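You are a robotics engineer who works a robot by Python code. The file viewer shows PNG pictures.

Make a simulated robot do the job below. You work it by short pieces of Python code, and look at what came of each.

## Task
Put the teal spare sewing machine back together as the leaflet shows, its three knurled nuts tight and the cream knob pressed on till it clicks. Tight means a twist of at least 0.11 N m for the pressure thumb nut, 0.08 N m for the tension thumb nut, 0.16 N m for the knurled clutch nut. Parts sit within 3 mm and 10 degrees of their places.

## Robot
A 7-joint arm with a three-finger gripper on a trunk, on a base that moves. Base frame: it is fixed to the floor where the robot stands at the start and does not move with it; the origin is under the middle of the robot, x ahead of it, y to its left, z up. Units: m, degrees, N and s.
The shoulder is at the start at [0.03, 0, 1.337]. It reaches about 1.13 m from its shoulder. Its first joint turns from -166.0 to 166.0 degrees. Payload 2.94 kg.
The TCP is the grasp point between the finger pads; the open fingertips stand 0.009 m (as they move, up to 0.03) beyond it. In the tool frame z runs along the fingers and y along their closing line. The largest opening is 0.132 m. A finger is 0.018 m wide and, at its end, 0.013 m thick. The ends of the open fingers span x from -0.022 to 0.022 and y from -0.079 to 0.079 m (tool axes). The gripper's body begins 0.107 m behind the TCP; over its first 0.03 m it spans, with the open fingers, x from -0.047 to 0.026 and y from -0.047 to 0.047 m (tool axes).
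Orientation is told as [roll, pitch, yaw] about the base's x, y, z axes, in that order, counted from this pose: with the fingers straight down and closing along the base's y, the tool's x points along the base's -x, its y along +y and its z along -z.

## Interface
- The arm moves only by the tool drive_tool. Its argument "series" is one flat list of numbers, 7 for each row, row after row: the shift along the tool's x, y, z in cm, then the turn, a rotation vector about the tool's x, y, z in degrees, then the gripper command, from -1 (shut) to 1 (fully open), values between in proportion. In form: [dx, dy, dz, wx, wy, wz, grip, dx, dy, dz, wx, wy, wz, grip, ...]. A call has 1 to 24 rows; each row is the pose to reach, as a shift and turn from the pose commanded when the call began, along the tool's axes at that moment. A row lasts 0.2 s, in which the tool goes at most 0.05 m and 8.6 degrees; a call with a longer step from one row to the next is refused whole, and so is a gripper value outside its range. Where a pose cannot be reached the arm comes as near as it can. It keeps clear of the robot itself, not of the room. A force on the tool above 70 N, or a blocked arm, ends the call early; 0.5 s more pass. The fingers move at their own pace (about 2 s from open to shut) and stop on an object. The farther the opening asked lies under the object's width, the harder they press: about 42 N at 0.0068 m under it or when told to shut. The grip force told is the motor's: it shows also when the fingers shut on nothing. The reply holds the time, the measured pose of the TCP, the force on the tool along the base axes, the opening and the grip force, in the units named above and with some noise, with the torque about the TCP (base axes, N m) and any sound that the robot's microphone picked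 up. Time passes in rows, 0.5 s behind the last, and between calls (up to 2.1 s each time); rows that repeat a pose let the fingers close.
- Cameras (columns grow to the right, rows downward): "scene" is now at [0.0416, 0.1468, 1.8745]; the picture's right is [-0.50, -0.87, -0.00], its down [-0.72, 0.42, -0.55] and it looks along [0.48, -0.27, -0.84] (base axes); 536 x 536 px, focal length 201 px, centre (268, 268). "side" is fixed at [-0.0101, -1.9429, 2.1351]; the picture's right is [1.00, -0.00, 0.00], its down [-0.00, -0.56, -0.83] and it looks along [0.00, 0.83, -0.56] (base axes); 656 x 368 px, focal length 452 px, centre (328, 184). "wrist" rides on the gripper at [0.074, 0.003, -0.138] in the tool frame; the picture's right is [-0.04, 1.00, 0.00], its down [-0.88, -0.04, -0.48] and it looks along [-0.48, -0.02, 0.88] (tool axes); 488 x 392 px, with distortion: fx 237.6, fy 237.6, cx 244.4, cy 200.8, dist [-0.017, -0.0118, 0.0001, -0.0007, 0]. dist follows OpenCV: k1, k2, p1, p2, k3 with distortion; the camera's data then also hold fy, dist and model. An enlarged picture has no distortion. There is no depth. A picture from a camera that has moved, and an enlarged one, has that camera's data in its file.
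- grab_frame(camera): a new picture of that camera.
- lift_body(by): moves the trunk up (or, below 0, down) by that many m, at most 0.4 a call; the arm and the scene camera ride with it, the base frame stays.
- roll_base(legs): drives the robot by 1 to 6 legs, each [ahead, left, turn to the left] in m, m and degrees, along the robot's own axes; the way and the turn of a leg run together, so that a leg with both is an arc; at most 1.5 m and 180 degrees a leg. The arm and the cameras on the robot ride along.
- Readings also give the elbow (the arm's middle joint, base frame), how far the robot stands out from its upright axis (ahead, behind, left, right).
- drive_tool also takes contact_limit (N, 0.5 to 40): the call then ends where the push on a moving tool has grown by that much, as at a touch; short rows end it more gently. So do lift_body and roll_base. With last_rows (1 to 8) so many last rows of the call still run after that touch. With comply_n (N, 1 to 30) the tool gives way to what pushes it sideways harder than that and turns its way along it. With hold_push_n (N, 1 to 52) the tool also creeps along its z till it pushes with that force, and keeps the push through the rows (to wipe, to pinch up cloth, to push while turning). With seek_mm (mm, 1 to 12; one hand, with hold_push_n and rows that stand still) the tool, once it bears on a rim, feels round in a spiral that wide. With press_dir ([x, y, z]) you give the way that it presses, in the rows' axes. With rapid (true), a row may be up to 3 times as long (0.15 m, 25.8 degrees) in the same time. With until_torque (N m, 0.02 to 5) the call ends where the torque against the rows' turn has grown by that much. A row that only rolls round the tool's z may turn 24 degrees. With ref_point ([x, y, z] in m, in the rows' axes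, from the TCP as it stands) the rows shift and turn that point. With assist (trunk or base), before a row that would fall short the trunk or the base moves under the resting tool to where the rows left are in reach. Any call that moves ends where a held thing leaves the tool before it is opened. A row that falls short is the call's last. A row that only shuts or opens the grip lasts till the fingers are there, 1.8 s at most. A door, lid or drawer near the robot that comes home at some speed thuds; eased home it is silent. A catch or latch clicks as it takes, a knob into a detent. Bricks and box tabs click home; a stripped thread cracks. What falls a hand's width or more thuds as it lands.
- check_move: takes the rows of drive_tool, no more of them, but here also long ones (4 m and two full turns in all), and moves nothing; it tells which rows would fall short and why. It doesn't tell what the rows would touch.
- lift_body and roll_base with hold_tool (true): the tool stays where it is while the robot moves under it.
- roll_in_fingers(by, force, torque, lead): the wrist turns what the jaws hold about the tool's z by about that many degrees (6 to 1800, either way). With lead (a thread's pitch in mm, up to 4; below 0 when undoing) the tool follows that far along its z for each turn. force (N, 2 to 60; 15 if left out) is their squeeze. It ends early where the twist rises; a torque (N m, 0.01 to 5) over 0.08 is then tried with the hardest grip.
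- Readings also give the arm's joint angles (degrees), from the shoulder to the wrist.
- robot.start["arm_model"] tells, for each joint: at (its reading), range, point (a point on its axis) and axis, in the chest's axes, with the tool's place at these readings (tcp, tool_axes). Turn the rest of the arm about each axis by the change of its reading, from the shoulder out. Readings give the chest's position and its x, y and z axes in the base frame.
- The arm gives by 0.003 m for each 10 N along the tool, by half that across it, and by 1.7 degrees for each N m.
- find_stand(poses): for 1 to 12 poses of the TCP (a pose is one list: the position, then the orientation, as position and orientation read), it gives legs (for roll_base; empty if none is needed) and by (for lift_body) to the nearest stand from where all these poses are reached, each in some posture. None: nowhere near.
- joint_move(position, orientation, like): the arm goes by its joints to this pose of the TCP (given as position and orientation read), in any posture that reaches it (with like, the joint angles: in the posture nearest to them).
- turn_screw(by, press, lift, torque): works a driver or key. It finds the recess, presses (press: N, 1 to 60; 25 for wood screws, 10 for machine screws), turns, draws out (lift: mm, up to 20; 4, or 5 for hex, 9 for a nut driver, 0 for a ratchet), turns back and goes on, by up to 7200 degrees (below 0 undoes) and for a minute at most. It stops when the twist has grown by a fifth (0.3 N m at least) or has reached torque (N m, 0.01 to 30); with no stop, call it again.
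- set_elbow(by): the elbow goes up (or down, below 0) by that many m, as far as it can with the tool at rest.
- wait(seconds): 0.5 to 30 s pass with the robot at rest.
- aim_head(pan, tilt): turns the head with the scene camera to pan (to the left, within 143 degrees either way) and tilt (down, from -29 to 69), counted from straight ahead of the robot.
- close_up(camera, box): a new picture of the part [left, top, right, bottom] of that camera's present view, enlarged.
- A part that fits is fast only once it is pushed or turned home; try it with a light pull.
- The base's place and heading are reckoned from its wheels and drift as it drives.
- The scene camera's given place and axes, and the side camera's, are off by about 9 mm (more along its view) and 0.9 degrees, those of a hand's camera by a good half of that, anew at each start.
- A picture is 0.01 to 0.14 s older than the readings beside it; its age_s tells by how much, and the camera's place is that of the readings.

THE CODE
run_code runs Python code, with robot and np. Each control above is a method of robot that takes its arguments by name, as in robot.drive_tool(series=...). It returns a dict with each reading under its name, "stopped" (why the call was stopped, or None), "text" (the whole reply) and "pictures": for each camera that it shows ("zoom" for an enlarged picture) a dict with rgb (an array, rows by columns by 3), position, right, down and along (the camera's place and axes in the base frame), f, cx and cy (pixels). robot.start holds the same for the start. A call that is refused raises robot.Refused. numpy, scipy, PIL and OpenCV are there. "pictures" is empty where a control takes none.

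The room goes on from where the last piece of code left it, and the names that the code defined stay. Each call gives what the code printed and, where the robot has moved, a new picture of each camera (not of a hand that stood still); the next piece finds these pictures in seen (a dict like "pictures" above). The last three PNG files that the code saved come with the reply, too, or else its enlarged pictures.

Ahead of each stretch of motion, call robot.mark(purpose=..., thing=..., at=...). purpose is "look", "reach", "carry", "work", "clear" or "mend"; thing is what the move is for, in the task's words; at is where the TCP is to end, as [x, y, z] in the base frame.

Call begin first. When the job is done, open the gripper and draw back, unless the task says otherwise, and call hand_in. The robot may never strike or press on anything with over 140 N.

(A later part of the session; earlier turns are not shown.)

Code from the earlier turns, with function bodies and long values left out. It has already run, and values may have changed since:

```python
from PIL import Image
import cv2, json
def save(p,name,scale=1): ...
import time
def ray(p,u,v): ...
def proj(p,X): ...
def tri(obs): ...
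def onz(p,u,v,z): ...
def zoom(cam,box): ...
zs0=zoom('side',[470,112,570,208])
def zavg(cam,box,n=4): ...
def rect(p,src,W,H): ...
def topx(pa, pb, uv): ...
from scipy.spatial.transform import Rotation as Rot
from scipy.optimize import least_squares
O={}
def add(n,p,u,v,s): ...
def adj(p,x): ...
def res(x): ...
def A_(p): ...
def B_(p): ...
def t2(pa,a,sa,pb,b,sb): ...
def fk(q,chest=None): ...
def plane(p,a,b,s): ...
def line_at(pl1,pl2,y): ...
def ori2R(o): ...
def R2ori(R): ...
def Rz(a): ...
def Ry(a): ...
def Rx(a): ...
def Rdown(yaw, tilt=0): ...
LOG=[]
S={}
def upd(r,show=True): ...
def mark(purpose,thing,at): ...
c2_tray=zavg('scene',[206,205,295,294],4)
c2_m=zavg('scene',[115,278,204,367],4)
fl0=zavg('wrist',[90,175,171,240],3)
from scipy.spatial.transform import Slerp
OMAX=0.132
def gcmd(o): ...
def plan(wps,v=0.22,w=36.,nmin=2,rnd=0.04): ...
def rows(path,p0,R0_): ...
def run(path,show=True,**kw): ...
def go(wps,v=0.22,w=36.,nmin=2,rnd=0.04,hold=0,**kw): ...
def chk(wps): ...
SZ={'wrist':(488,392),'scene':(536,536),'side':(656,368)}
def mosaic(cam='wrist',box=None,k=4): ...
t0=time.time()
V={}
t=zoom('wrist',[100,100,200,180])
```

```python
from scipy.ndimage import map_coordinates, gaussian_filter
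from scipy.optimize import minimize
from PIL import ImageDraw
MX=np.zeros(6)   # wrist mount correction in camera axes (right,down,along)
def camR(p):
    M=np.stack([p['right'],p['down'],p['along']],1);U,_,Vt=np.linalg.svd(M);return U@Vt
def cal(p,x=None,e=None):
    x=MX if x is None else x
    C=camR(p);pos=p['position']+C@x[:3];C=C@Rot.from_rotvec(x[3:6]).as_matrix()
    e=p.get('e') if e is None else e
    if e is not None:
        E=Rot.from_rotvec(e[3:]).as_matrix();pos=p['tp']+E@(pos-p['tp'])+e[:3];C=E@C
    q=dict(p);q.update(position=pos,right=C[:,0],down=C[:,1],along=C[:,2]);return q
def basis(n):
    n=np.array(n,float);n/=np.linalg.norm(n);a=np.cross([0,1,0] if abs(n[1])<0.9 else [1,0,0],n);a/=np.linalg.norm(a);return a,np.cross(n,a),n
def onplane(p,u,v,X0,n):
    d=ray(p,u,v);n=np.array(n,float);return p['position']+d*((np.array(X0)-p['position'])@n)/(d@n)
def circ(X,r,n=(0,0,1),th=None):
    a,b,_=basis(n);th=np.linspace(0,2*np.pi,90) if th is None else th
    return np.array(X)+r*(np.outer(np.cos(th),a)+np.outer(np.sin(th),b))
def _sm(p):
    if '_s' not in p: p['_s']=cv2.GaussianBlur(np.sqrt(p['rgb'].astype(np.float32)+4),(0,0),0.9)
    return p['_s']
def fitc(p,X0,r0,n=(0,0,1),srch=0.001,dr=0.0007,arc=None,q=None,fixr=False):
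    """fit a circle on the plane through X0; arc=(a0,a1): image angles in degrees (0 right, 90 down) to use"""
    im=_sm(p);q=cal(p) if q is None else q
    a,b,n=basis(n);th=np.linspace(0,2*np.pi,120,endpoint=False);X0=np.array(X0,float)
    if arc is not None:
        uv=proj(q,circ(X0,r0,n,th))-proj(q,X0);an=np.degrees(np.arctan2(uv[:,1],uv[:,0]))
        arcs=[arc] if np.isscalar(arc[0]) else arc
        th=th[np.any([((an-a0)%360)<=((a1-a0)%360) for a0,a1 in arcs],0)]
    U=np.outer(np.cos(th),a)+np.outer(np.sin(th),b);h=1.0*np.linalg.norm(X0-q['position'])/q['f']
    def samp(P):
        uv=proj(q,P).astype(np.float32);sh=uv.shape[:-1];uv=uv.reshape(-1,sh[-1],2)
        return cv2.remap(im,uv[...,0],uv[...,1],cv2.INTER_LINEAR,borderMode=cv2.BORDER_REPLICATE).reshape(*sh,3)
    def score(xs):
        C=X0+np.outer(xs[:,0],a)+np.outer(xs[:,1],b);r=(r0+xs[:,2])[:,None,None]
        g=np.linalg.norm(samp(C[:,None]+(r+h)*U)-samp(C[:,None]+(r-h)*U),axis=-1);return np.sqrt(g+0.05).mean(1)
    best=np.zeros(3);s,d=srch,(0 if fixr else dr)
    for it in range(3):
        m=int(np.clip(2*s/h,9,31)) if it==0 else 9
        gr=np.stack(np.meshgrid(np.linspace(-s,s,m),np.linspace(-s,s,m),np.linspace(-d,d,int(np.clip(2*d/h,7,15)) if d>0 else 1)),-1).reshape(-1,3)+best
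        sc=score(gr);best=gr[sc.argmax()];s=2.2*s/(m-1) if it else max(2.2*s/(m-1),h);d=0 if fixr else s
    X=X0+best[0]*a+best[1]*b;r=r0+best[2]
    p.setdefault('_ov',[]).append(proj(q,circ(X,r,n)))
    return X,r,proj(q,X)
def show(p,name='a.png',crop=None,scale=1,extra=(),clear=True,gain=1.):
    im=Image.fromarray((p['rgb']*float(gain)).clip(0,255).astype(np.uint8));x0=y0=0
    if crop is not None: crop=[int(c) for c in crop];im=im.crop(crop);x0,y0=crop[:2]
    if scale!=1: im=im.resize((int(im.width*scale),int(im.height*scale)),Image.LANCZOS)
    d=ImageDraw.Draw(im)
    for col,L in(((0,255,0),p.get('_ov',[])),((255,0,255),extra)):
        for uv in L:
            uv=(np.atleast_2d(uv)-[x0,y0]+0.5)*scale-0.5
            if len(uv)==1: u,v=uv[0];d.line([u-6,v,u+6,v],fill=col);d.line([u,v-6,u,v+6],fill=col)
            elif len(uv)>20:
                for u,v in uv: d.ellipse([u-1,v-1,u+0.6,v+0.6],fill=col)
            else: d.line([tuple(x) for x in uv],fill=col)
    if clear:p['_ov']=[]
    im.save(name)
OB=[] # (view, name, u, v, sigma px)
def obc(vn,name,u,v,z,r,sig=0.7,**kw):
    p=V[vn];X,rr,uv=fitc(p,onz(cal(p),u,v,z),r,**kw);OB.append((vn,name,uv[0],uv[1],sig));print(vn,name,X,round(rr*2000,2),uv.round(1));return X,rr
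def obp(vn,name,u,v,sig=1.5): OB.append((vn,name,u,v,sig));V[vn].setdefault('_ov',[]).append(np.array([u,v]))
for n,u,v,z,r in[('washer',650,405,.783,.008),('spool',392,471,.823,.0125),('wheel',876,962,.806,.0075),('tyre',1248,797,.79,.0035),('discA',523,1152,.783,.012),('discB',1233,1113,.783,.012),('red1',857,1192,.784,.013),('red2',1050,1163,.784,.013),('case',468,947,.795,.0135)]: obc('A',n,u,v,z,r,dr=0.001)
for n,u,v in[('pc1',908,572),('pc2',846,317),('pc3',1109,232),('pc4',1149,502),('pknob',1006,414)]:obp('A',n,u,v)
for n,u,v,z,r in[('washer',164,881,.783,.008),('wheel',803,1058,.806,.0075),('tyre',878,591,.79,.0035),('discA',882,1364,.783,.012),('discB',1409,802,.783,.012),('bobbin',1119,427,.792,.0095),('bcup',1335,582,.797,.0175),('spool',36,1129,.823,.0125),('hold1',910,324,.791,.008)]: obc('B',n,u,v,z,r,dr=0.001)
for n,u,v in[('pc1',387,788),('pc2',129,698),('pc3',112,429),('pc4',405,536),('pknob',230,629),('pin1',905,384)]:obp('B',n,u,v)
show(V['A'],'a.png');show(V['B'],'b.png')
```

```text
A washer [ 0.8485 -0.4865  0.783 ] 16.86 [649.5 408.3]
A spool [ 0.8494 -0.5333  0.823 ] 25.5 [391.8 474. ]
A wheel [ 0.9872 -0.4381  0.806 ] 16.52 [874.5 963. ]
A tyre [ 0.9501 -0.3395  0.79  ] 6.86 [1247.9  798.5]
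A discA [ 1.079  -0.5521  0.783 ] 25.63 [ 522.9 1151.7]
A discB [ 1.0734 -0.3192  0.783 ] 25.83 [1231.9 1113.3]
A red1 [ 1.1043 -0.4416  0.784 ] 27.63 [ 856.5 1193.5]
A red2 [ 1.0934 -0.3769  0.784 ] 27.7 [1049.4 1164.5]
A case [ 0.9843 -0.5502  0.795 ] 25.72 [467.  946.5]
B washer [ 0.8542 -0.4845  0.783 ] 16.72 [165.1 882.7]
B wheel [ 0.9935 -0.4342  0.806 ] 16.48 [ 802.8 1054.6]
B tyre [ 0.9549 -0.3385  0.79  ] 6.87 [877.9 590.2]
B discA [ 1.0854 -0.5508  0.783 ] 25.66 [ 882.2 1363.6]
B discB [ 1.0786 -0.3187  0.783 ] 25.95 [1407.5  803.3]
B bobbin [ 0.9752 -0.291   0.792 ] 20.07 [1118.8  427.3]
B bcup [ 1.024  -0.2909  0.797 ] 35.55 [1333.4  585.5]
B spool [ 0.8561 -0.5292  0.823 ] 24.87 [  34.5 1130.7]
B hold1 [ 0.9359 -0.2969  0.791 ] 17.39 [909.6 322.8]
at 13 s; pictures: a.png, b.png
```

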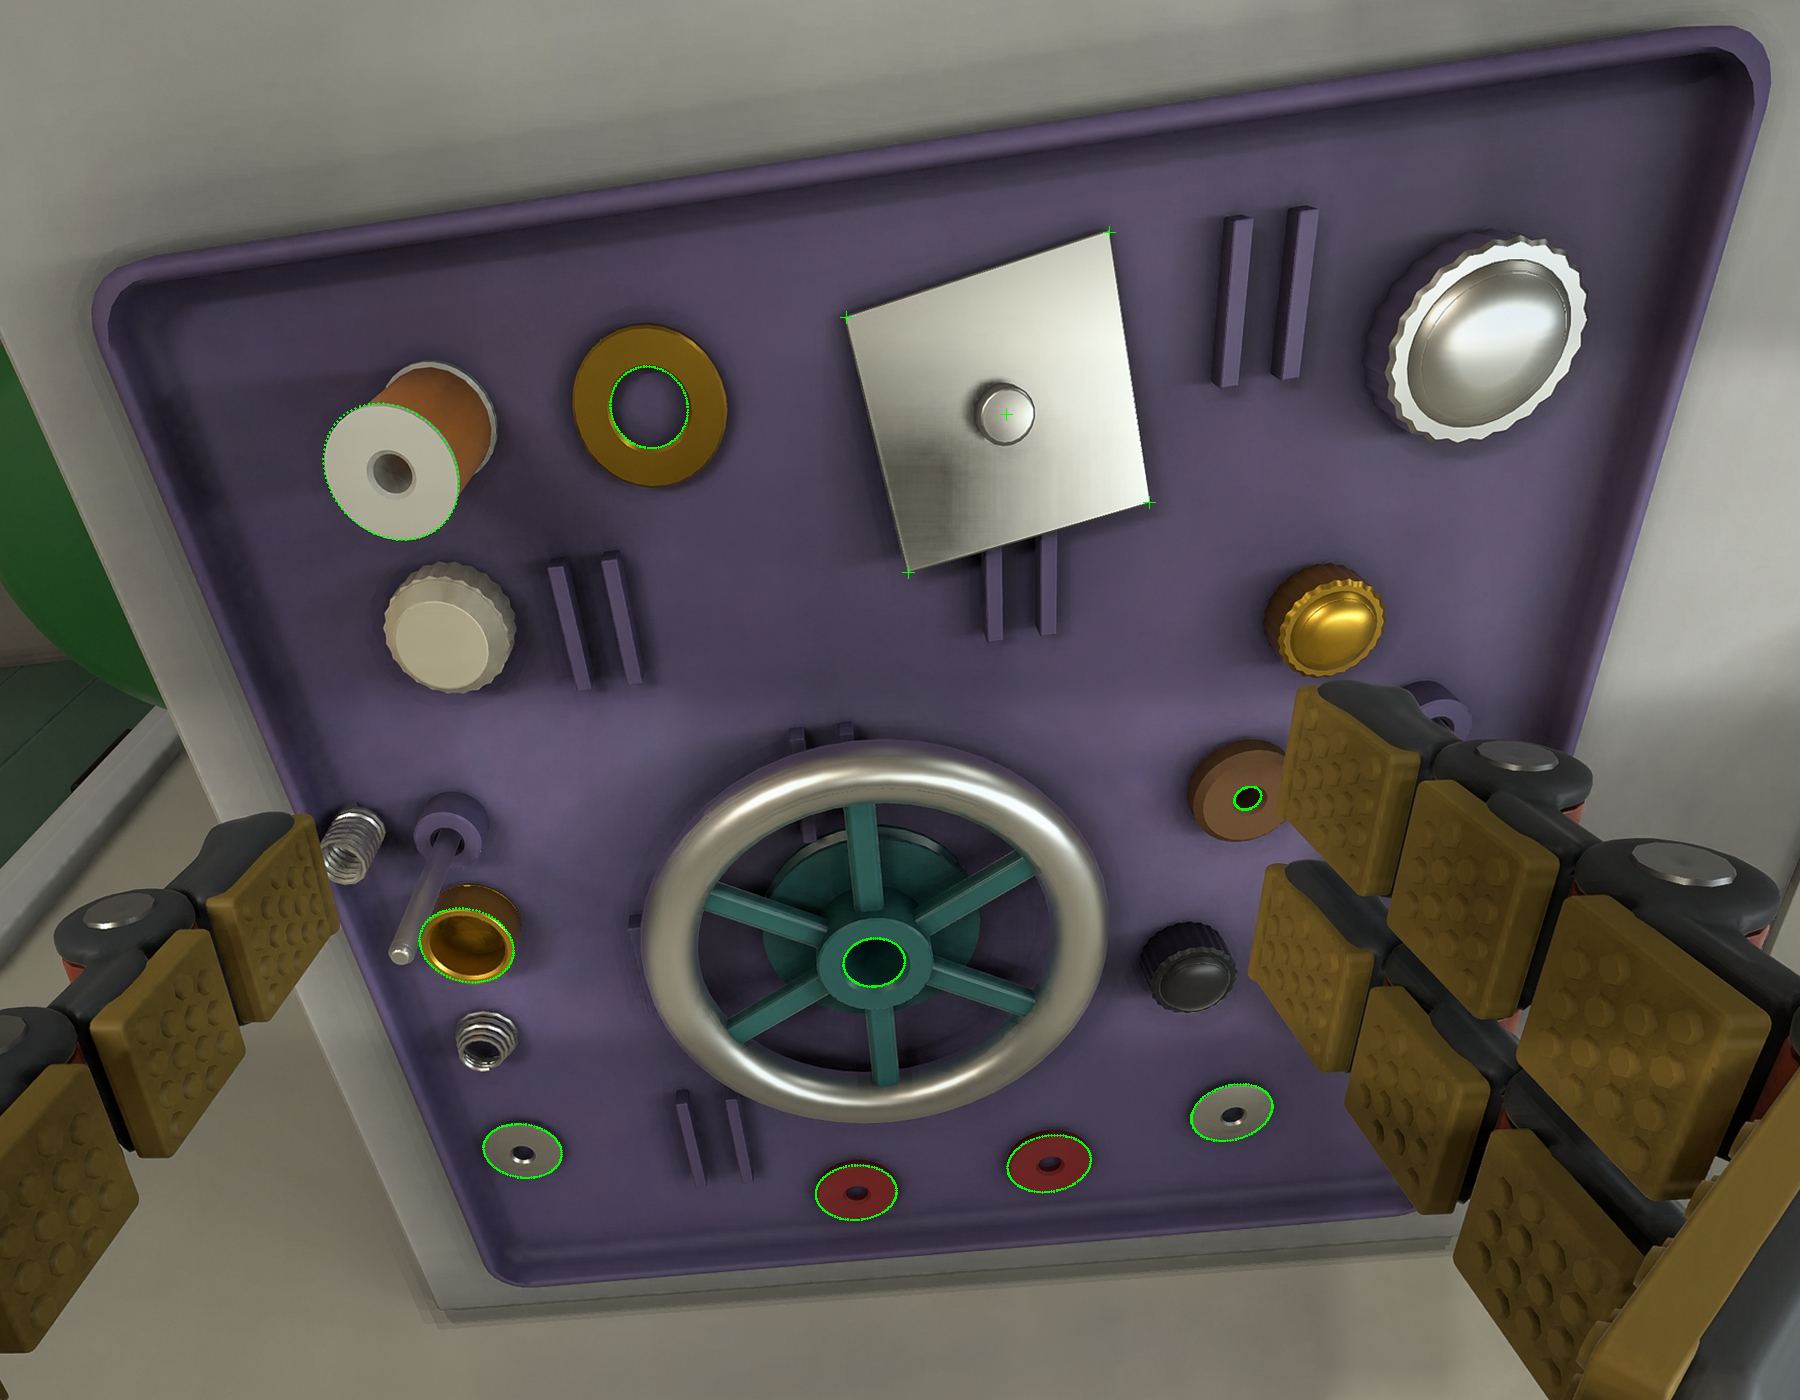

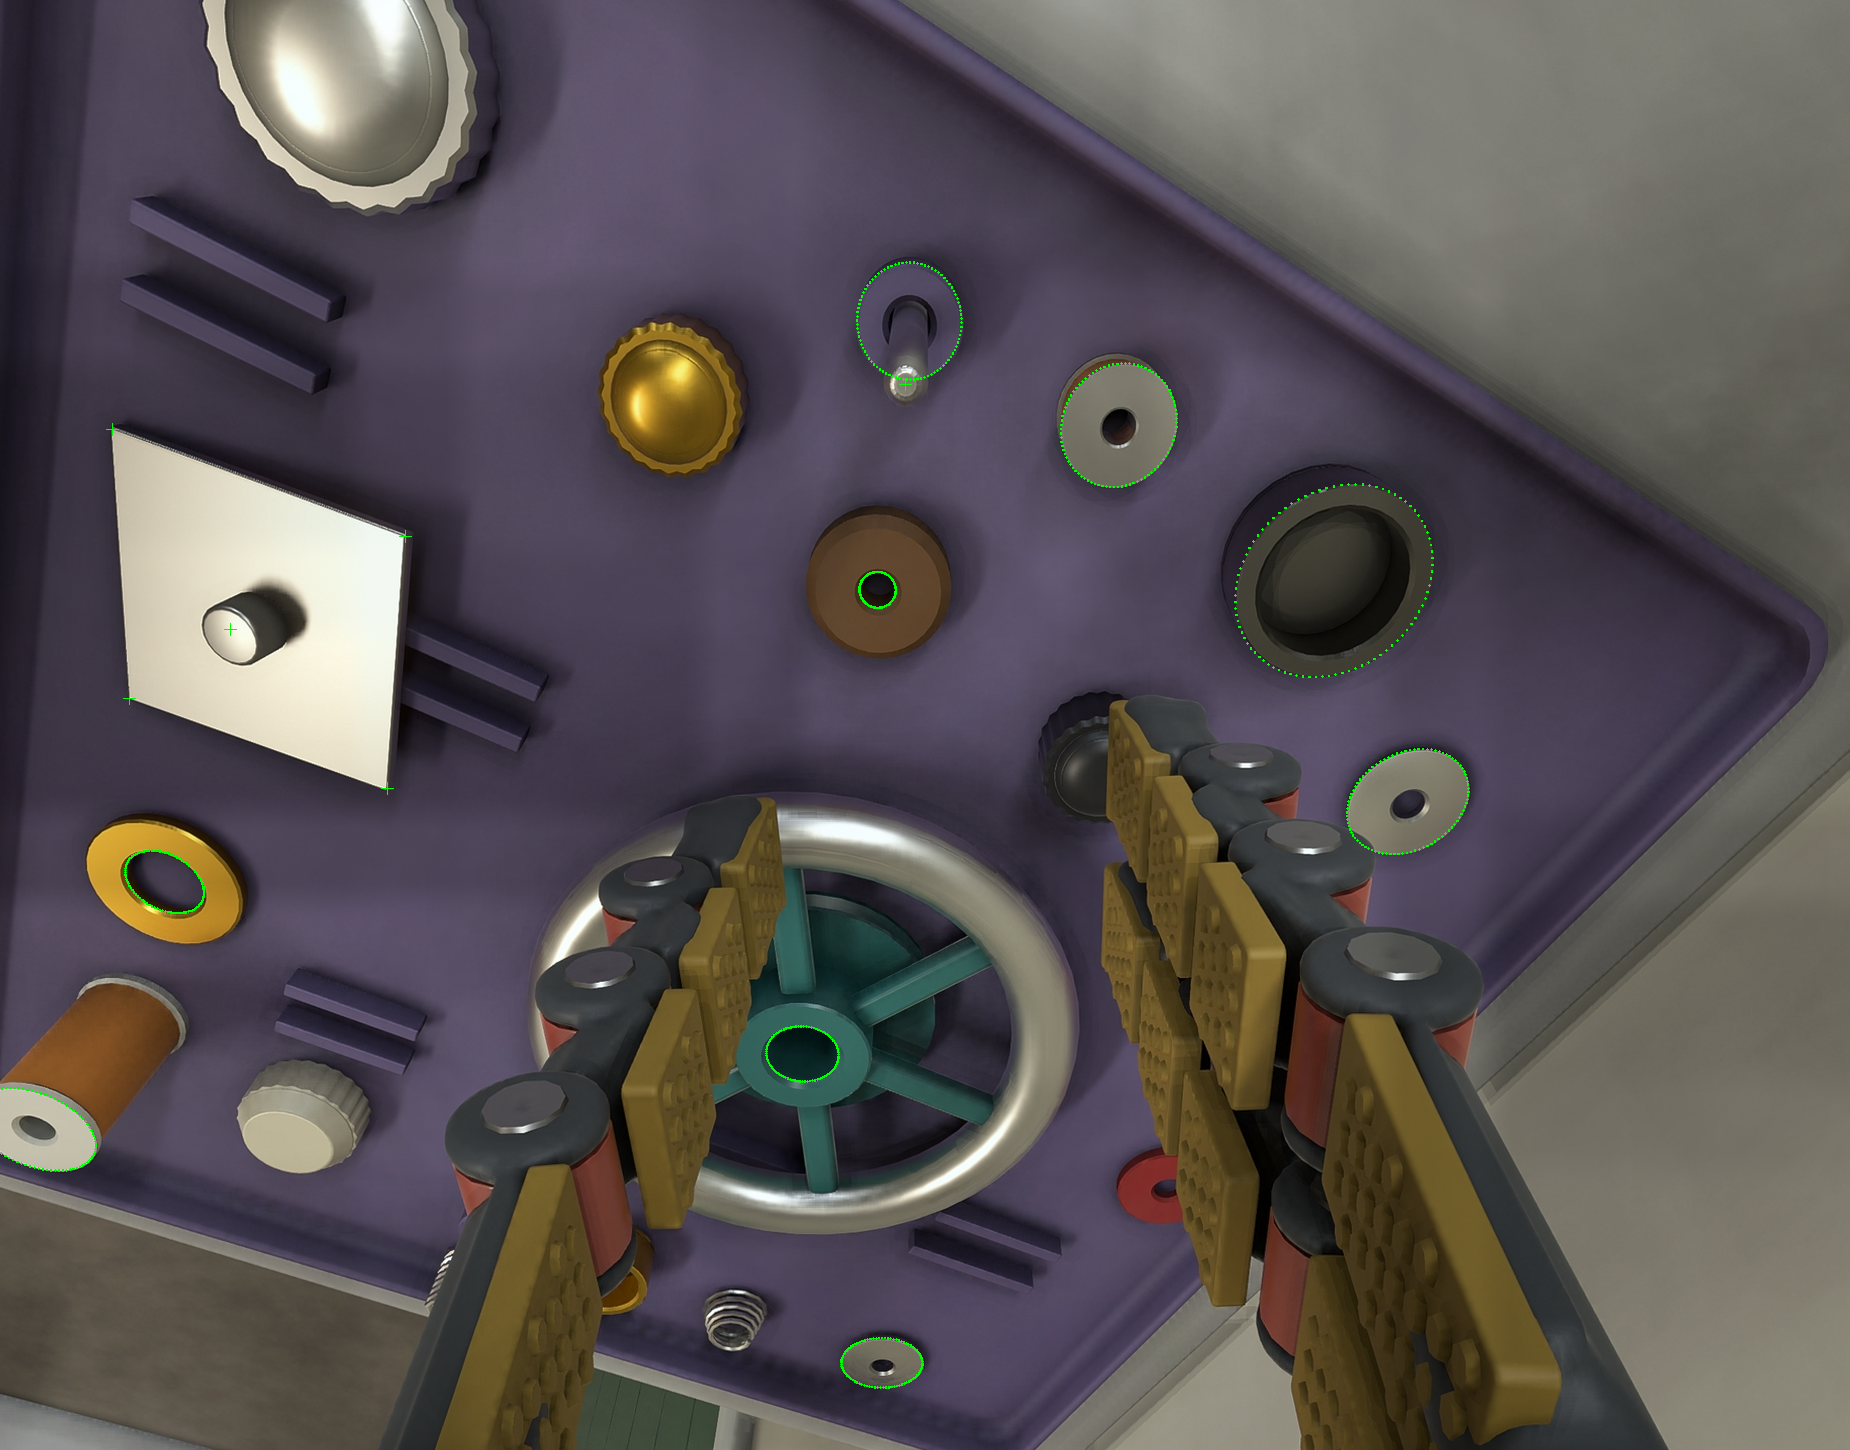

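```python
MOUNTS=[]
def addmount(p,tp,tR): MOUNTS.append((tR.T@(p['position']-tp),tR.T@camR(p)))
addmount(robot.start['pictures']['wrist'],np.array(robot.start['position']),ori2R(robot.start['orientation']))
addmount(fl0,np.array(LOG[1]['position']),ori2R(LOG[1]['orientation']))
for k in 'AB':addmount(V[k],V[k]['tp'],V[k]['tR'])
for m in MOUNTS:print(m[0],Rot.from_matrix(m[1]).as_rotvec(degrees=True))
def mount(): return np.mean([m[0] for m in MOUNTS],0),Rot.from_matrix([m[1] for m in MOUNTS]).mean().as_matrix()
def toolcam(p,x=None):
    t,C=mount();q=dict(p);q.update(position=t,right=C[:,0],down=C[:,1],along=C[:,2],e=None);return cal(q,x)
FO=[] # view, x, side, u, v
FX=[0.009,-0.009,0.022,0.004,-0.004,-0.022];FS=[-1,-1,1,1,1,1]
for vn,L in[('A',[(313,815),(340,925),(1298,688),(1281,792),(1266,866),(1249,957)]),('B',[(775,799),(784,897),(1110,702),(1106,793),(1105,866),(1102,950)])]:
    for x,s,(u,v) in zip(FX,FS,L):FO.append((vn,x,s,u,v))
LM={};EXTRA=[]
def ba(sp=0.0003,sr=0.0008,verbose=True,fsig=4.):
    global MX
    cnt={}
    for o in OB:cnt.setdefault(o[1],set()).add(o[0])
    names=[n for n in cnt if len(cnt[n])>1];ob=[o for o in OB if o[1] in names];vs=sorted({o[0] for o in ob});fv=sorted({o[0] for o in FO})
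    X0=[tri([(cal(V[o[0]]),o[2],o[3]) for o in ob if o[1]==n])[0] for n in names]
    nv=len(vs);nf=len(fv)
    x0=np.r_[MX,np.zeros(6*nv),np.full(nf,0.02),np.ravel(X0)]
    byv={v:[o for o in ob if o[0]==v] for v in vs}
    idx={v:np.array([names.index(o[1]) for o in byv[v]]) for v in vs};uv={v:np.array([o[2:4] for o in byv[v]]) for v in vs};sg={v:np.array([o[4] for o in byv[v]])[:,None] for v in vs}
    lite={v:{k:V[v][k] for k in('position','right','down','along','f','cx','cy','tp','open')} for v in set(vs)|set(fv)}
    def f(x):
        E=x[6:6+6*nv].reshape(-1,6);Z=x[6+6*nv:6+6*nv+nf];X=x[6+6*nv+nf:].reshape(-1,3);r=[]
        for i,v in enumerate(vs): r.append(((proj(cal(lite[v],x[:6],E[i]),X[idx[v]])-uv[v])/sg[v]).ravel())
        for i,v in enumerate(fv):
            L=[o for o in FO if o[0]==v];q=toolcam(lite[v],x[:6])
            r.append(((proj(q,np.array([[o[1],o[2]*lite[v]['open']/2,Z[i]] for o in L]))-np.array([o[3:5] for o in L]))/fsig).ravel())
            if lite[v]['open']>0.13:r.append([(Z[i]-0.009)/0.0007])
        D=dict(zip(names,X))
        for g in EXTRA:r.append(np.atleast_1d(g(D)))
        r+=[x[:3]/0.004,x[3:6]/0.007,(E[:,:3]/sp).ravel(),(E[:,3:]/sr).ravel()]
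        return np.concatenate(r)
    s=least_squares(f,x0,x_scale=0.001,loss='soft_l1',f_scale=2.);x=s.x;MX=x[:6].copy()
    cov=np.linalg.pinv(s.jac.T@s.jac);sd=np.sqrt(np.diag(cov))
    E=x[6:6+6*nv].reshape(-1,6)
    for i,v in enumerate(vs):V[v]['e']=E[i]
    X=x[6+6*nv+nf:].reshape(-1,3);SD=sd[6+6*nv+nf:].reshape(-1,3);LM.update(dict(zip(names,X)))
    print('mount mm',(MX[:3]*1000).round(2),'+-',(sd[:3]*1000).round(2),'deg',np.degrees(MX[3:]).round(3),'+-',np.degrees(sd[3:6]).round(3),'cost',round(s.cost,1),'n',len(s.fun))
    print('tips',{v:(V[v]['open'],round(x[6+6*nv+i],4)) for i,v in enumerate(fv)})
    if verbose:
        for i,v in enumerate(vs):
            rr=proj(cal(V[v]),X[idx[v]])-uv[v];print(v,(E[i,:3]*1000).round(2),np.degrees(E[i,3:]).round(3),'res',{o[1]:round(float(np.hypot(*e)),1) for o,e in zip(byv[v],rr)})
        for n,P,s_ in zip(names,X,SD):print(n,P,(s_*1000).round(2))
    return s
EXTRA.append(lambda D:(D['discA'][2]-D['discB'][2])/0.0002)
s=ba()
for v in 'AB':
    L=[o for o in FO if o[0]==v];q=toolcam(V[v])
    print(v,[ (onplane(q,o[3],o[4],[0,o[2]*V[v]['open']/2,0],[0,1,0])*1000).round(1) for o in L])
```

```text
[ 0.0731  0.0031 -0.1381] [-22.0288 -22.8582  90.3572]
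[ 0.0738  0.0033 -0.1375] [-21.9693 -22.75    90.5462]
[ 0.0753  0.0024 -0.1374] [-21.8297 -22.8717  90.4145]
[ 0.074   0.0035 -0.1377] [-21.8813 -22.9094  90.3176]
mount mm [-2.03  2.31 -1.78] +- [0.52 0.68 0.83] deg [-0.118 -0.384 -0.079] +- [0.172 0.138 0.148] cost 29.6 n 88
tips {'A': (0.1323, np.float64(0.0091)), 'B': (0.05, np.float64(0.0304))}
A [-0.04  0.07  0.16] [-0.01  -0.012  0.018] res {'washer': 0.1, 'spool': 0.3, 'wheel': 0.1, 'tyre': 0.3, 'discA': 0.5, 'discB': 0.3, 'pc1': 0.4, 'pc2': 0.1, 'pc3': 0.7, 'pc4': 0.3, 'pknob': 2.7}
B [ 0.04 -0.07 -0.16] [ 0.013  0.007 -0.013] res {'washer': 0.1, 'wheel': 0.1, 'tyre': 0.2, 'discA': 0.4, 'discB': 0.2, 'spool': 0.3, 'pc1': 0.4, 'pc2': 0.1, 'pc3': 0.6, 'pc4': 0.3, 'pknob': 2.3}
washer [ 0.8503 -0.4907  0.7834] [0.55 0.5  1.08]
spool [ 0.8515 -0.5384  0.8223] [0.54 0.56 1.06]
wheel [ 0.9929 -0.4418  0.8035] [0.43 0.42 1.14]
tyre [ 0.9531 -0.3425  0.7898] [0.46 0.37 1.15]
discA [ 1.0845 -0.5581  0.7831] [0.75 0.85 1.52]
discB [ 1.0776 -0.3226  0.7831] [0.77 0.55 1.52]
pc1 [ 0.8871 -0.4336  0.7914] [0.5  0.47 1.12]
pc2 [ 0.8339 -0.4472  0.7835] [0.58 0.54 1.11]
pc3 [ 0.8206 -0.3934  0.784 ] [0.6  0.53 1.07]
pc4 [ 0.8735 -0.38    0.7918] [0.53 0.45 1.08]
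pknob [ 0.8518 -0.4137  0.7952] [0.55 0.51 1.11]
A [array([  8.4, -66.2,   9.1]), array([ -8.9, -66.2,   8.9]), array([20.9, 66.2,  8.9]), array([ 6.4, 66.2,  8.6]), array([-5.1, 66.2,  9.3]), array([-20.4,  66.2,   9.8])]
B [array([  9.1, -25. ,  27.9]), array([ -6.4, -25. ,  26. ]), array([21.7, 25. , 28.5]), array([ 7.2, 25. , 29.7]), array([-4.3, 25. , 28.4]), array([-19.4,  25. ,  28.8])]
at 13 s; pictures: none, as the robot has not moved
```

```python
def sync():
    p=robot.grab_frame(camera='wrist')['pictures']['wrist'];t,C=mount()
    R=camR(p)@C.T;S['R']=R;S['p']=p['position']-R@t
_upd=upd
def upd(r,show=True):
    _upd(r,show)
    if 'wrist' in r['pictures']: addmount(r['pictures']['wrist'],S['p'],S['R'])
    S['pr']=S['p'].copy();sync();return r
MOUNTS[:]=[MOUNTS[0],MOUNTS[1],MOUNTS[3]]
addmount(r['pictures']['wrist'],np.array(r['position']),ori2R(r['orientation']));print(MOUNTS[-1][0],r['pictures']['wrist']['position'],V['B']['position'],robot.grab_frame(camera='wrist')['pictures']['wrist']['position'])
q=cal(V['B'])
X,rr,_=fitc(V['B'],onz(q,1335,582,0.796),0.0175);print('top',X,rr*2)
for z in np.arange(0.779,0.7835,0.001):
    Xb,rb,_=fitc(V['B'],[X[0],X[1],z],rr,arc=(170,290),srch=0.00001,dr=0.001);print(z,rb-rr)
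V['B']['_ov']=[]
# fixed cameras against wrist landmarks
O2={}
for n,a in [('discA',(822,329)),('red1',(544,398)),('red2',(406,480)),('discB',(292,576)),('bcup',(276,680)),('bobbin',(332,783)),('pin1',(371,770)),('tyre',(480,771)),('wheel',(667,564)),('washer',(979,806)),('spool',(1092,684)),('pin2',(983,439)),('case',(938,468)),('pc1',(790,790)),('pc2',(898,892)),('pc3',(783,983)),('pc4',(675,881))]: O2[n]=(c2_tray,(a[0]+.5)/2.5-.5,(a[1]+.5)/2.5-.5)
for n,a in [('pstud',(58,559)),('boss1',(498,439)),('boss2',(754,303)),('wpin',(1012,136)),('tstud',(401,957)),('kshaft',(1267,509)),('tbase',(361,837)),('ring',(377,1000)),('nplate',(579,864))]: O2[n]=(c2_m,(a[0]+.5)/2.5-.5,(a[1]+.5)/2.5-.5)
O['BR']=[None,(zs0,917/3,1083/3)];O2['BR']=(c2_tray,131/2.5,1078/2.5)
def res2(x):
    r=[];P={}
    for n in O:
        ob=[(adj(o[0],x[6*i:6*i+6]),o[1],o[2]) for i,o in enumerate(O[n]+[O2.get(n)]) if o is not None]
        X=LM[n] if n in LM else tri(ob)[0];P[n]=X
        for o in ob:r+=list((proj(o[0],X)-o[1:])/0.6*1200/o[0]['f']*0.7)
    for i in range(3):r+=list(x[6*i:6*i+3]/0.008)+list(x[6*i+3:6*i+6]/0.012)
    res2.P=P;return np.array(r)
s=least_squares(res2,np.zeros(18),x_scale=0.001,loss='soft_l1');XF=s.x;res2(XF);P1=res2.P;print(XF,s.cost)
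for n in P1:
    if n not in LM:print(n,P1[n])
```

```text
Traceback (most recent call last):
  File "code17", line 11, in <module>
    addmount(r['pictures']['wrist'],np.array(r['position']),ori2R(r['orientation']));print(MOUNTS[-1][0],r['pictures']['wrist']['position'],V['B']['position'],robot.grab_frame(camera='wrist')['pictures']['wrist']['position'])
             ~^^^^^^^^^^^^
TypeError: 'float' object is not subscriptable
at 13 s; pictures: none, as the robot has not moved
```

```python
rl=S['r']
addmount(rl['pictures']['wrist'],np.array(rl['position']),ori2R(rl['orientation']));print(MOUNTS[-1][0],rl['pictures']['wrist']['position'],V['B']['position'],robot.grab_frame(camera='wrist')['pictures']['wrist']['position'])
q=cal(V['B'])
X,rr,_=fitc(V['B'],onz(q,1335,582,0.796),0.0175);print('top',X,rr*2)
for z in np.arange(0.779,0.7835,0.001):
    Xb,rb,_=fitc(V['B'],[X[0],X[1],z],rr,arc=(170,290),srch=0.00001,dr=0.001);print(z,rb-rr)
V['B']['_ov']=[]
O2={}
for n,a in [('discA',(822,329)),('red1',(544,398)),('red2',(406,480)),('discB',(292,576)),('bcup',(276,680)),('bobbin',(332,783)),('pin1',(371,770)),('tyre',(480,771)),('wheel',(667,564)),('washer',(979,806)),('spool',(1092,684)),('pin2',(983,439)),('case',(938,468)),('pc1',(790,790)),('pc2',(898,892)),('pc3',(783,983)),('pc4',(675,881))]: O2[n]=(c2_tray,(a[0]+.5)/2.5-.5,(a[1]+.5)/2.5-.5)
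for n,a in [('pstud',(58,559)),('boss1',(498,439)),('boss2',(754,303)),('wpin',(1012,136)),('tstud',(401,957)),('kshaft',(1267,509)),('tbase',(361,837)),('ring',(377,1000)),('nplate',(579,864))]: O2[n]=(c2_m,(a[0]+.5)/2.5-.5,(a[1]+.5)/2.5-.5)
O['BR']=[None,(zs0,917/3,1083/3)];O2['BR']=(c2_tray,131/2.5,1078/2.5)
def res2(x):
    r=[];P={}
    for n in O:
        ob=[(adj(o[0],x[6*i:6*i+6]),o[1],o[2]) for i,o in enumerate(O[n]+[O2.get(n)]) if o is not None]
        X=LM[n] if n in LM else tri(ob)[0];P[n]=X
        for o in ob:r+=list((proj(o[0],X)-o[1:])/0.6*1200/o[0]['f']*0.7)
    for i in range(3):r+=list(x[6*i:6*i+3]/0.008)+list(x[6*i+3:6*i+6]/0.012)
    res2.P=P;return np.array(r)
s=least_squares(res2,np.zeros(18),x_scale=0.001,loss='soft_l1');XF=s.x;res2(XF);P1=res2.P;print(XF,s.cost)
for n in P1:
    if n not in LM:print(n,P1[n])
```

```text
Traceback (most recent call last):
  File "code18", line 3, in <module>
    addmount(rl['pictures']['wrist'],np.array(rl['position']),ori2R(rl['orientation']));print(MOUNTS[-1][0],rl['pictures']['wrist']['position'],V['B']['position'],robot.grab_frame(camera='wrist')['pictures']['wrist']['position'])
             ~~~~~~~~~~~~~~^^^^^^^^^
KeyError: 'wrist'
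at 13 s; pictures: none, as the robot has not moved
```

```python
def upd(r,show=True):
    _upd(r,show)
    p=robot.grab_frame(camera='wrist')['pictures']['wrist'];addmount(p,S['p'],S['R']);S['cam']=p
    S['pr']=S['p'].copy();t,C=mount();R=camR(p)@C.T;S['R']=R;S['p']=p['position']-R@t
    return r
for k in 'A':addmount(V[k],V[k]['tp'],V[k]['tR'])
print(V['B']['position'],robot.grab_frame(camera='wrist')['pictures']['wrist']['position'])
q=cal(V['B'])
X,rr,_=fitc(V['B'],onz(q,1335,582,0.796),0.0175);print('top',X,rr*2)
for z in np.arange(0.779,0.7835,0.001):
    Xb,rb,_=fitc(V['B'],[X[0],X[1],z],rr,arc=(170,290),srch=0.00001,dr=0.001);print(z,rb-rr)
V['B']['_ov']=[]
O2={}
for n,a in [('discA',(822,329)),('red1',(544,398)),('red2',(406,480)),('discB',(292,576)),('bcup',(276,680)),('bobbin',(332,783)),('pin1',(371,770)),('tyre',(480,771)),('wheel',(667,564)),('washer',(979,806)),('spool',(1092,684)),('pin2',(983,439)),('case',(938,468)),('pc1',(790,790)),('pc2',(898,892)),('pc3',(783,983)),('pc4',(675,881))]: O2[n]=(c2_tray,(a[0]+.5)/2.5-.5,(a[1]+.5)/2.5-.5)
for n,a in [('pstud',(58,559)),('boss1',(498,439)),('boss2',(754,303)),('wpin',(1012,136)),('tstud',(401,957)),('kshaft',(1267,509)),('tbase',(361,837)),('ring',(377,1000)),('nplate',(579,864))]: O2[n]=(c2_m,(a[0]+.5)/2.5-.5,(a[1]+.5)/2.5-.5)
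O['BR']=[None,(zs0,917/3,1083/3)];O2['BR']=(c2_tray,131/2.5,1078/2.5)
def res2(x):
    r=[];P={}
    for n in O:
        ob=[(adj(o[0],x[6*i:6*i+6]),o[1],o[2]) for i,o in enumerate(O[n]+[O2.get(n)]) if o is not None]
        X=LM[n] if n in LM else tri(ob)[0];P[n]=X
        for o in ob:r+=list((proj(o[0],X)-o[1:])/0.6*1200/o[0]['f']*0.7)
    for i in range(3):r+=list(x[6*i:6*i+3]/0.008)+list(x[6*i+3:6*i+6]/0.012)
    res2.P=P;return np.array(r)
s=least_squares(res2,np.zeros(18),x_scale=0.001,loss='soft_l1');XF=s.x;res2(XF);P1=res2.P;print(XF,s.cost)
for n in P1:
    if n not in LM:print(n,P1[n])
```

```text
[ 0.9201 -0.2717  1.0131] [ 0.9201 -0.2717  1.0131]
top [ 1.0234 -0.2945  0.796 ] 0.03606625
0.779 -0.0005442211109409137
0.78 -0.00024231860268376232
0.781 -3.9781894649811717e-05
0.782 -2.568806803894541e-05
0.783 0.00022528813980690968
[ 0.005  -0.0042  0.005   0.0117  0.0023 -0.011   0.0004 -0.0048  0.0009 -0.0083 -0.001   0.003  -0.0014 -0.002   0.0039  0.0127  0.0024 -0.0096] 16.717062106305203
pstud [0.7508 0.1429 1.0466]
boss1 [0.7524 0.0674 1.0142]
boss2 [0.7567 0.0075 1.0134]
wpin [ 0.7608 -0.0609  1.0243]
shaft [ 0.7657 -0.1503  0.9697]
tstud [0.6794 0.1393 0.9469]
kshaft [ 0.712  -0.0635  0.883 ]
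tbase [0.7128 0.1417 0.9455]
ring [0.7409 0.2046 0.8099]
nplate [0.7465 0.1452 0.8171]
red1 [ 1.1099 -0.446   0.783 ]
red2 [ 1.0985 -0.3807  0.7829]
bcup [ 1.0232 -0.2949  0.7963]
bobbin [ 0.9744 -0.2942  0.7916]
pin1 [ 0.9349 -0.3005  0.8411]
pnut [ 0.9054 -0.3325  0.7928]
cnut [ 0.8434 -0.3151  0.7952]
tnut [ 1.011  -0.3484  0.7941]
plate [ 0.8534 -0.414   0.7963]
knob [ 0.8979 -0.543   0.7941]
pin2 [ 0.955  -0.5555  0.8421]
case [ 0.9884 -0.5557  0.7947]
pspring [ 0.9545 -0.5817  0.802 ]
tspring [ 1.0322 -0.5608  0.7913]
TL [1.005  0.2495 1.0425]
TR [ 1.056  -0.1678  1.04  ]
BR [ 0.9064 -0.1854  0.7782]
at 13 s; pictures: none, as the robot has not moved
```

```python
qa,qb=cal(V['A']),cal(V['B'])
def line_x(pl1,pl2,x): return np.linalg.solve(np.array([pl1[0],pl2[0],[1,0,0]]),[pl1[1],pl2[1],x])
pa=plane(qa,(1758,110),(1580,730),1);pb=plane(qb,(900,22),(1790,603),1)
for x in(0.85,1.0,1.05):print('rim',line_x(pa,pb,x))
def ortho(p,z,x0,x1,y0,y1,res=0.00015):
    q=cal(p) if p.get('cam')=='wrist' else p
    xs=np.arange(x1,x0,-res);ys=np.arange(y1,y0,-res);G=np.stack(np.broadcast_arrays(xs[:,None],ys[None,:],z),-1)
    uv=proj(q,G).astype(np.float32);im=cv2.remap(p['rgb'],uv[...,0],uv[...,1],cv2.INTER_CUBIC)
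    return dict(rgb=im,map=lambda X:np.stack([(y1-np.asarray(X)[...,1])/res,(x1-np.asarray(X)[...,0])/res],-1),inv=lambda u,v:np.array([x1-v*res,y1-u*res,z]))
def tipz(o): return 0.030-0.021*max(0,(o-0.03)/0.102)**2.2
def feet(c,R,o,t=0.013):
    out=[]
    for xa,xb,s in[(-.009,.009,-1),(.004,.022,1),(-.022,-.004,1)]:
        out.append(np.array([c+R@[x,s*y,0] for x,y in[(xa,o/2),(xb,o/2),(xb,o/2+t),(xa,o/2+t),(xa,o/2)]]))
    return out
ob_=ortho(V['B'],0.789,0.93,1.12,-0.39,-0.23)
c=np.array([1.0233,-0.2946,0.791])
show(ob_,'a.png',extra=[ob_['map'](f) for f in feet(c,Rdown(-60,7),0.042)+feet(c,Rdown(0,7),0.042)],gain=1.5)
```

```text
rim [ 0.85   -0.2727  0.7943]
rim [ 1.     -0.2595  0.7948]
rim [ 1.05   -0.2551  0.7949]
at 13 s; pictures: a.png
```

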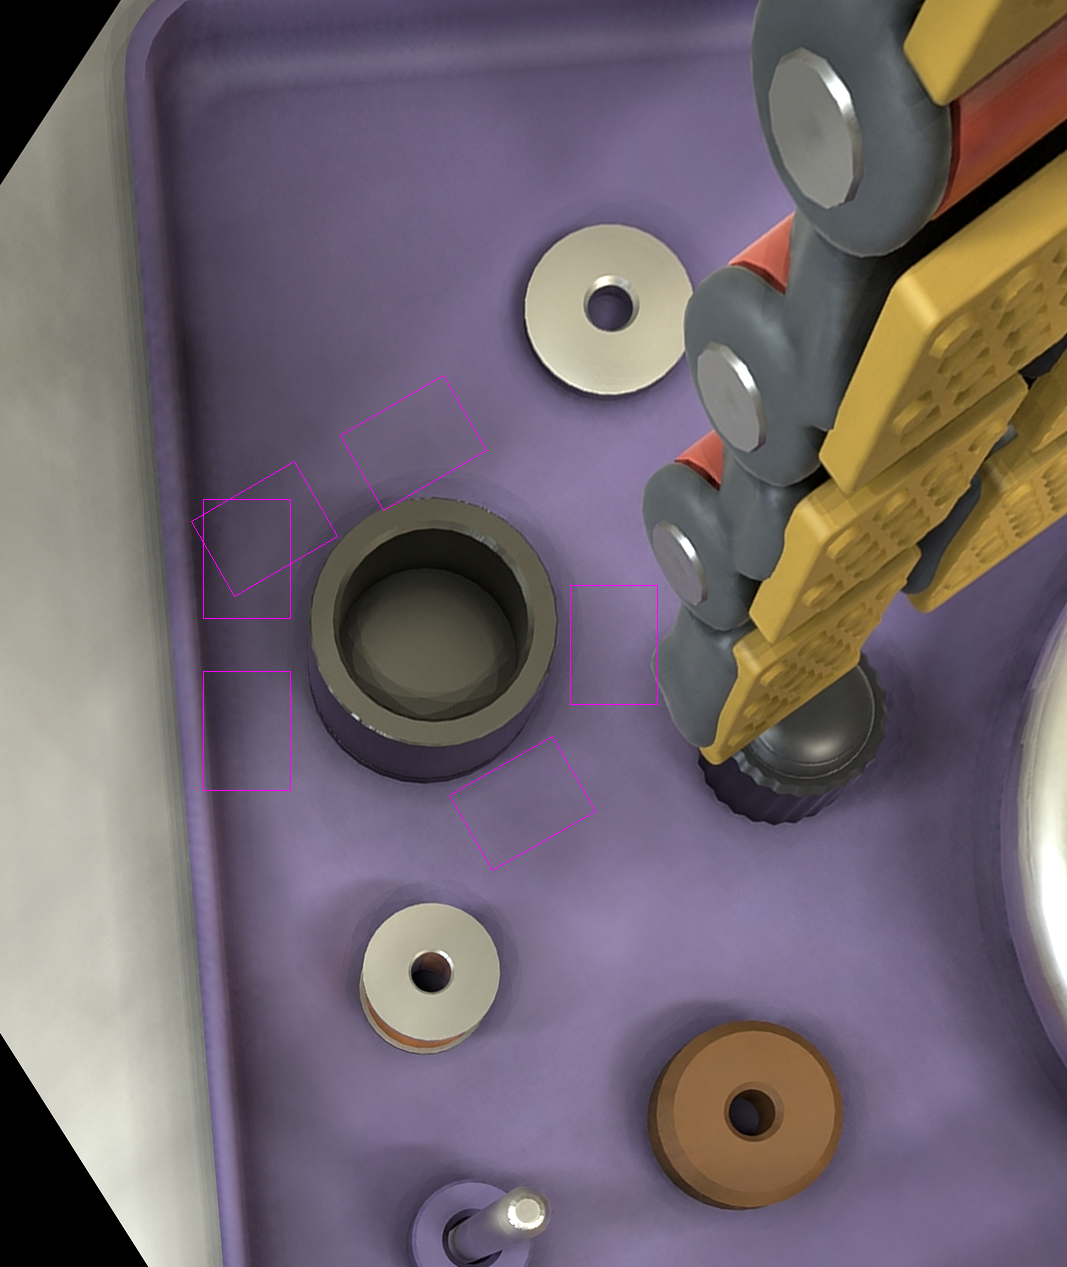

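```python
def tcp_for(c,R,tz=0.030,x=0.,y=0.): return np.array(c,float)-R@np.array([x,y,tz])
Rg=Rdown(-62,6);cg=np.array([1.0233,-0.2946,0.791])
mark('reach','black hook cup',tcp_for(cg,Rg))
go([(tcp_for(cg+[0,0,0.022],Rg),Rg,0.042)],v=0.12,hold=1)
print(S['p'],S['pr'],MOUNTS[-1][0])
V['C']=mosaic('wrist',[70,10,420,270],5);save(V['C'],'a.png')
```

```text
t 14.3 p [1.022, -0.2912, 0.8447] o [-0.3, -6.0, -62.1] F [-0.4, 0.4, -0.4] T [0.01, 0.02, -0.05] open 0.0418 gf 0.2 stop None ["joints allow a turn about the tool's z of: [100.0, -240.0]"]
   err mm [ 1.  -1.3  1.7] deg [-0.14  0.31 -0.1 ] q [-3.3 40.4 25.4 64.7 -7.5 47.2 70.2] elbow [0.6669, -0.2874, 1.3532]
[ 1.0229 -0.2931  0.8445] [ 1.022  -0.2912  0.8447] [ 0.0714  0.003  -0.1372]
at 14 s; pictures: scene, wrist, side, a.png
```

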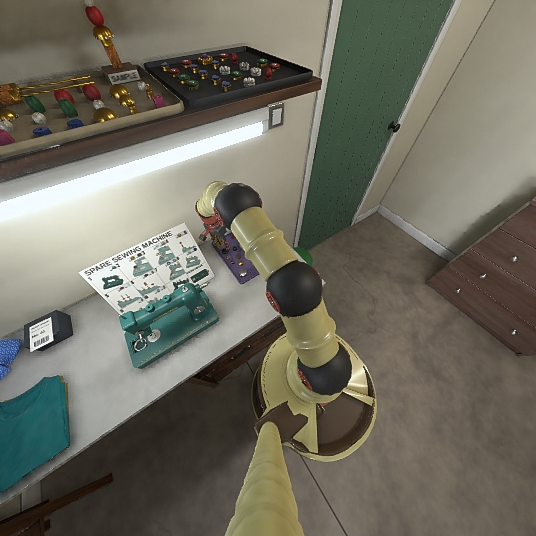

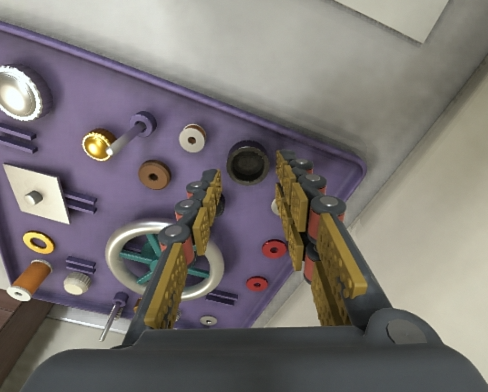

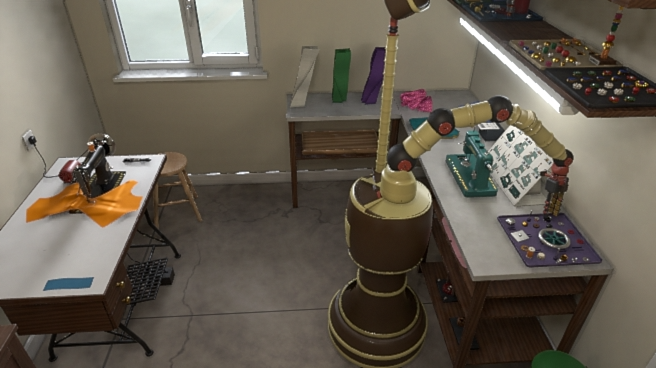

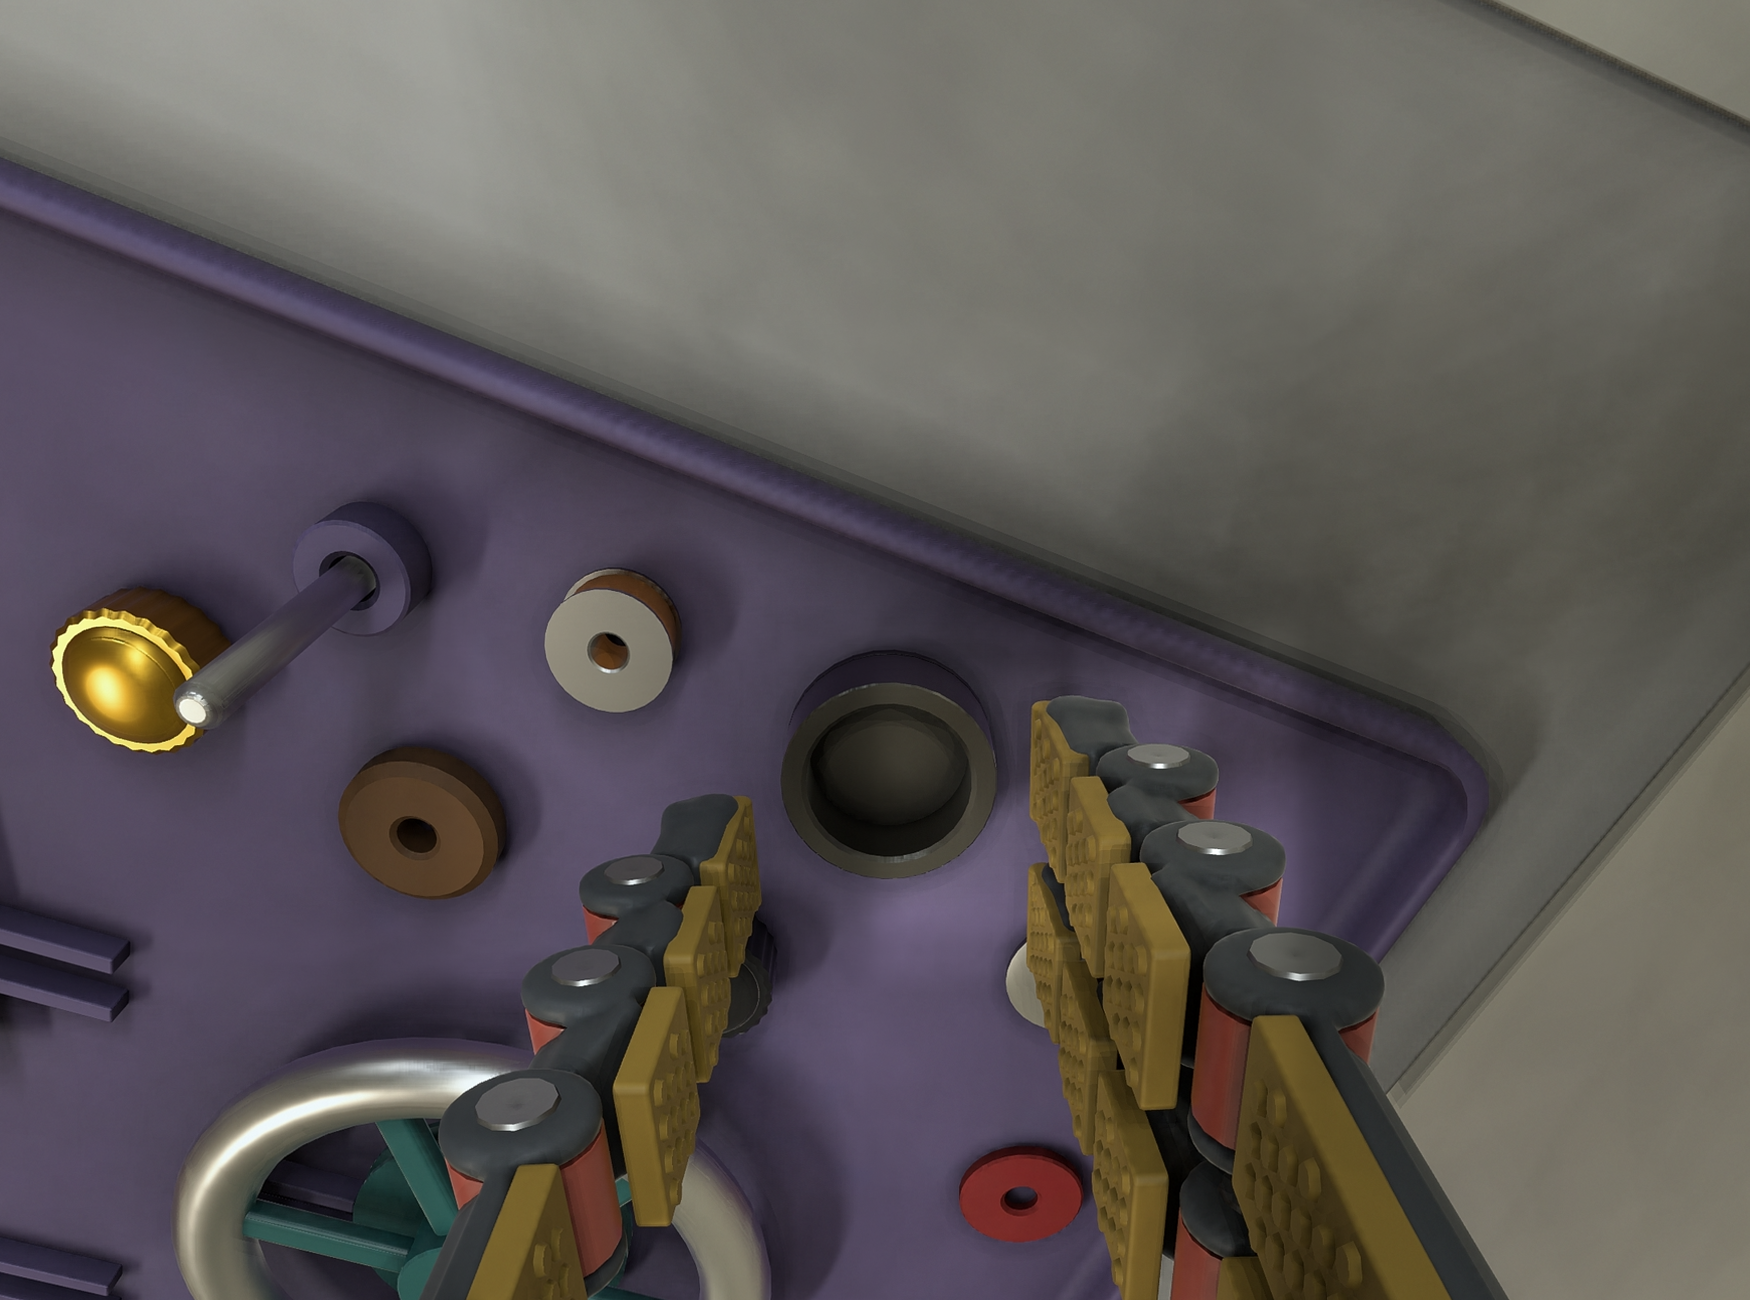

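```python
for n,u,v,z,r_ in[('tyre',414,834,.79,.0035),('bobbin',609,651,.7916,.01),('bcup',889,781,.796,.018),('red2',1021,1197,.783,.0137),('hold1',348,579,.791,.0087)]: obc('C',n,u,v,z,r_,dr=0.0005)
obp('C','pin1',194,710)
for x,s,(u,v) in zip(FX,FS,[(752,798),(760,897),(1032,702),(1030,793),(1029,868),(1028,953)]):FO.append(('C',x,s,u,v))
EXTRA.append(lambda D:(D['red2'][2]-D['discB'][2]-0.0005)/0.001)
s=ba()
show(V['C'],'a.png')
```

```text
C tyre [ 0.953  -0.3441  0.79  ] 6.96 [416.4 835.3]
C bobbin [ 0.9735 -0.2962  0.7916] 20.37 [608.3 652.3]
C bcup [ 1.0236 -0.2962  0.796 ] 36.44 [888.5 785.5]
C red2 [ 1.0996 -0.3836  0.783 ] 28.35 [1020.8 1199. ]
C hold1 [ 0.9334 -0.3023  0.791 ] 17.81 [351.3 578.2]
mount mm [-2.03  1.34 -1.9 ] +- [0.47 0.65 0.82] deg [-0.33  -0.387  0.069] +- [0.157 0.126 0.12 ] cost 45.8 n 129
tips {'A': (0.1323, np.float64(0.0092)), 'B': (0.05, np.float64(0.0302)), 'C': (0.0418, np.float64(0.0299))}
A [-0.03  0.17  0.22] [-0.012 -0.017  0.04 ] res {'washer': 0.0, 'spool': 0.3, 'wheel': 0.2, 'tyre': 0.5, 'discA': 0.8, 'discB': 0.2, 'red2': 0.3, 'pc1': 0.4, 'pc2': 0.1, 'pc3': 0.9, 'pc4': 0.4, 'pknob': 2.7}
B [ 0.11 -0.57  0.01] [ 0.008 -0.001 -0.04 ] res {'washer': 0.0, 'wheel': 0.2, 'tyre': 0.2, 'discA': 0.6, 'discB': 0.1, 'bobbin': 0.0, 'bcup': 0.2, 'spool': 0.4, 'hold1': 0.2, 'pc1': 0.4, 'pc2': 0.1, 'pc3': 0.8, 'pc4': 0.4, 'pknob': 2.3, 'pin1': 0.2}
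C [-0.08  0.27 -0.24] [0.011 0.005 0.001] res {'tyre': 0.3, 'bobbin': 0.0, 'bcup': 0.1, 'red2': 0.2, 'hold1': 0.2, 'pin1': 0.2}
washer [ 0.8503 -0.4903  0.7839] [0.5  0.46 1.  ]
spool [ 0.8513 -0.5379  0.8228] [0.51 0.5  1.  ]
wheel [ 0.9926 -0.4418  0.8045] [0.39 0.39 1.01]
tyre [ 0.9531 -0.3426  0.7908] [0.35 0.37 0.96]
discA [ 1.0835 -0.5578  0.7848] [0.64 0.71 1.29]
discB [ 1.077  -0.3231  0.7849] [0.58 0.46 1.28]
red2 [ 1.0977 -0.3809  0.7858] [0.45 0.52 1.21]
pc1 [ 0.8871 -0.4334  0.792 ] [0.47 0.48 1.05]
pc2 [ 0.8341 -0.4468  0.7839] [0.52 0.52 1.06]
pc3 [ 0.8209 -0.3931  0.7842] [0.53 0.51 1.03]
pc4 [ 0.8737 -0.3798  0.7922] [0.46 0.46 1.02]
pknob [ 0.852  -0.4135  0.7956] [0.5  0.5  1.06]
bobbin [ 0.9735 -0.2947  0.7933] [0.37 0.41 1.08]
bcup [ 1.0231 -0.2949  0.7974] [0.42 0.44 1.16]
hold1 [ 0.934  -0.3004  0.793 ] [0.4  0.4  1.04]
pin1 [ 0.9338 -0.3007  0.8434] [0.4  0.42 1.01]
at 14 s; pictures: a.png
```

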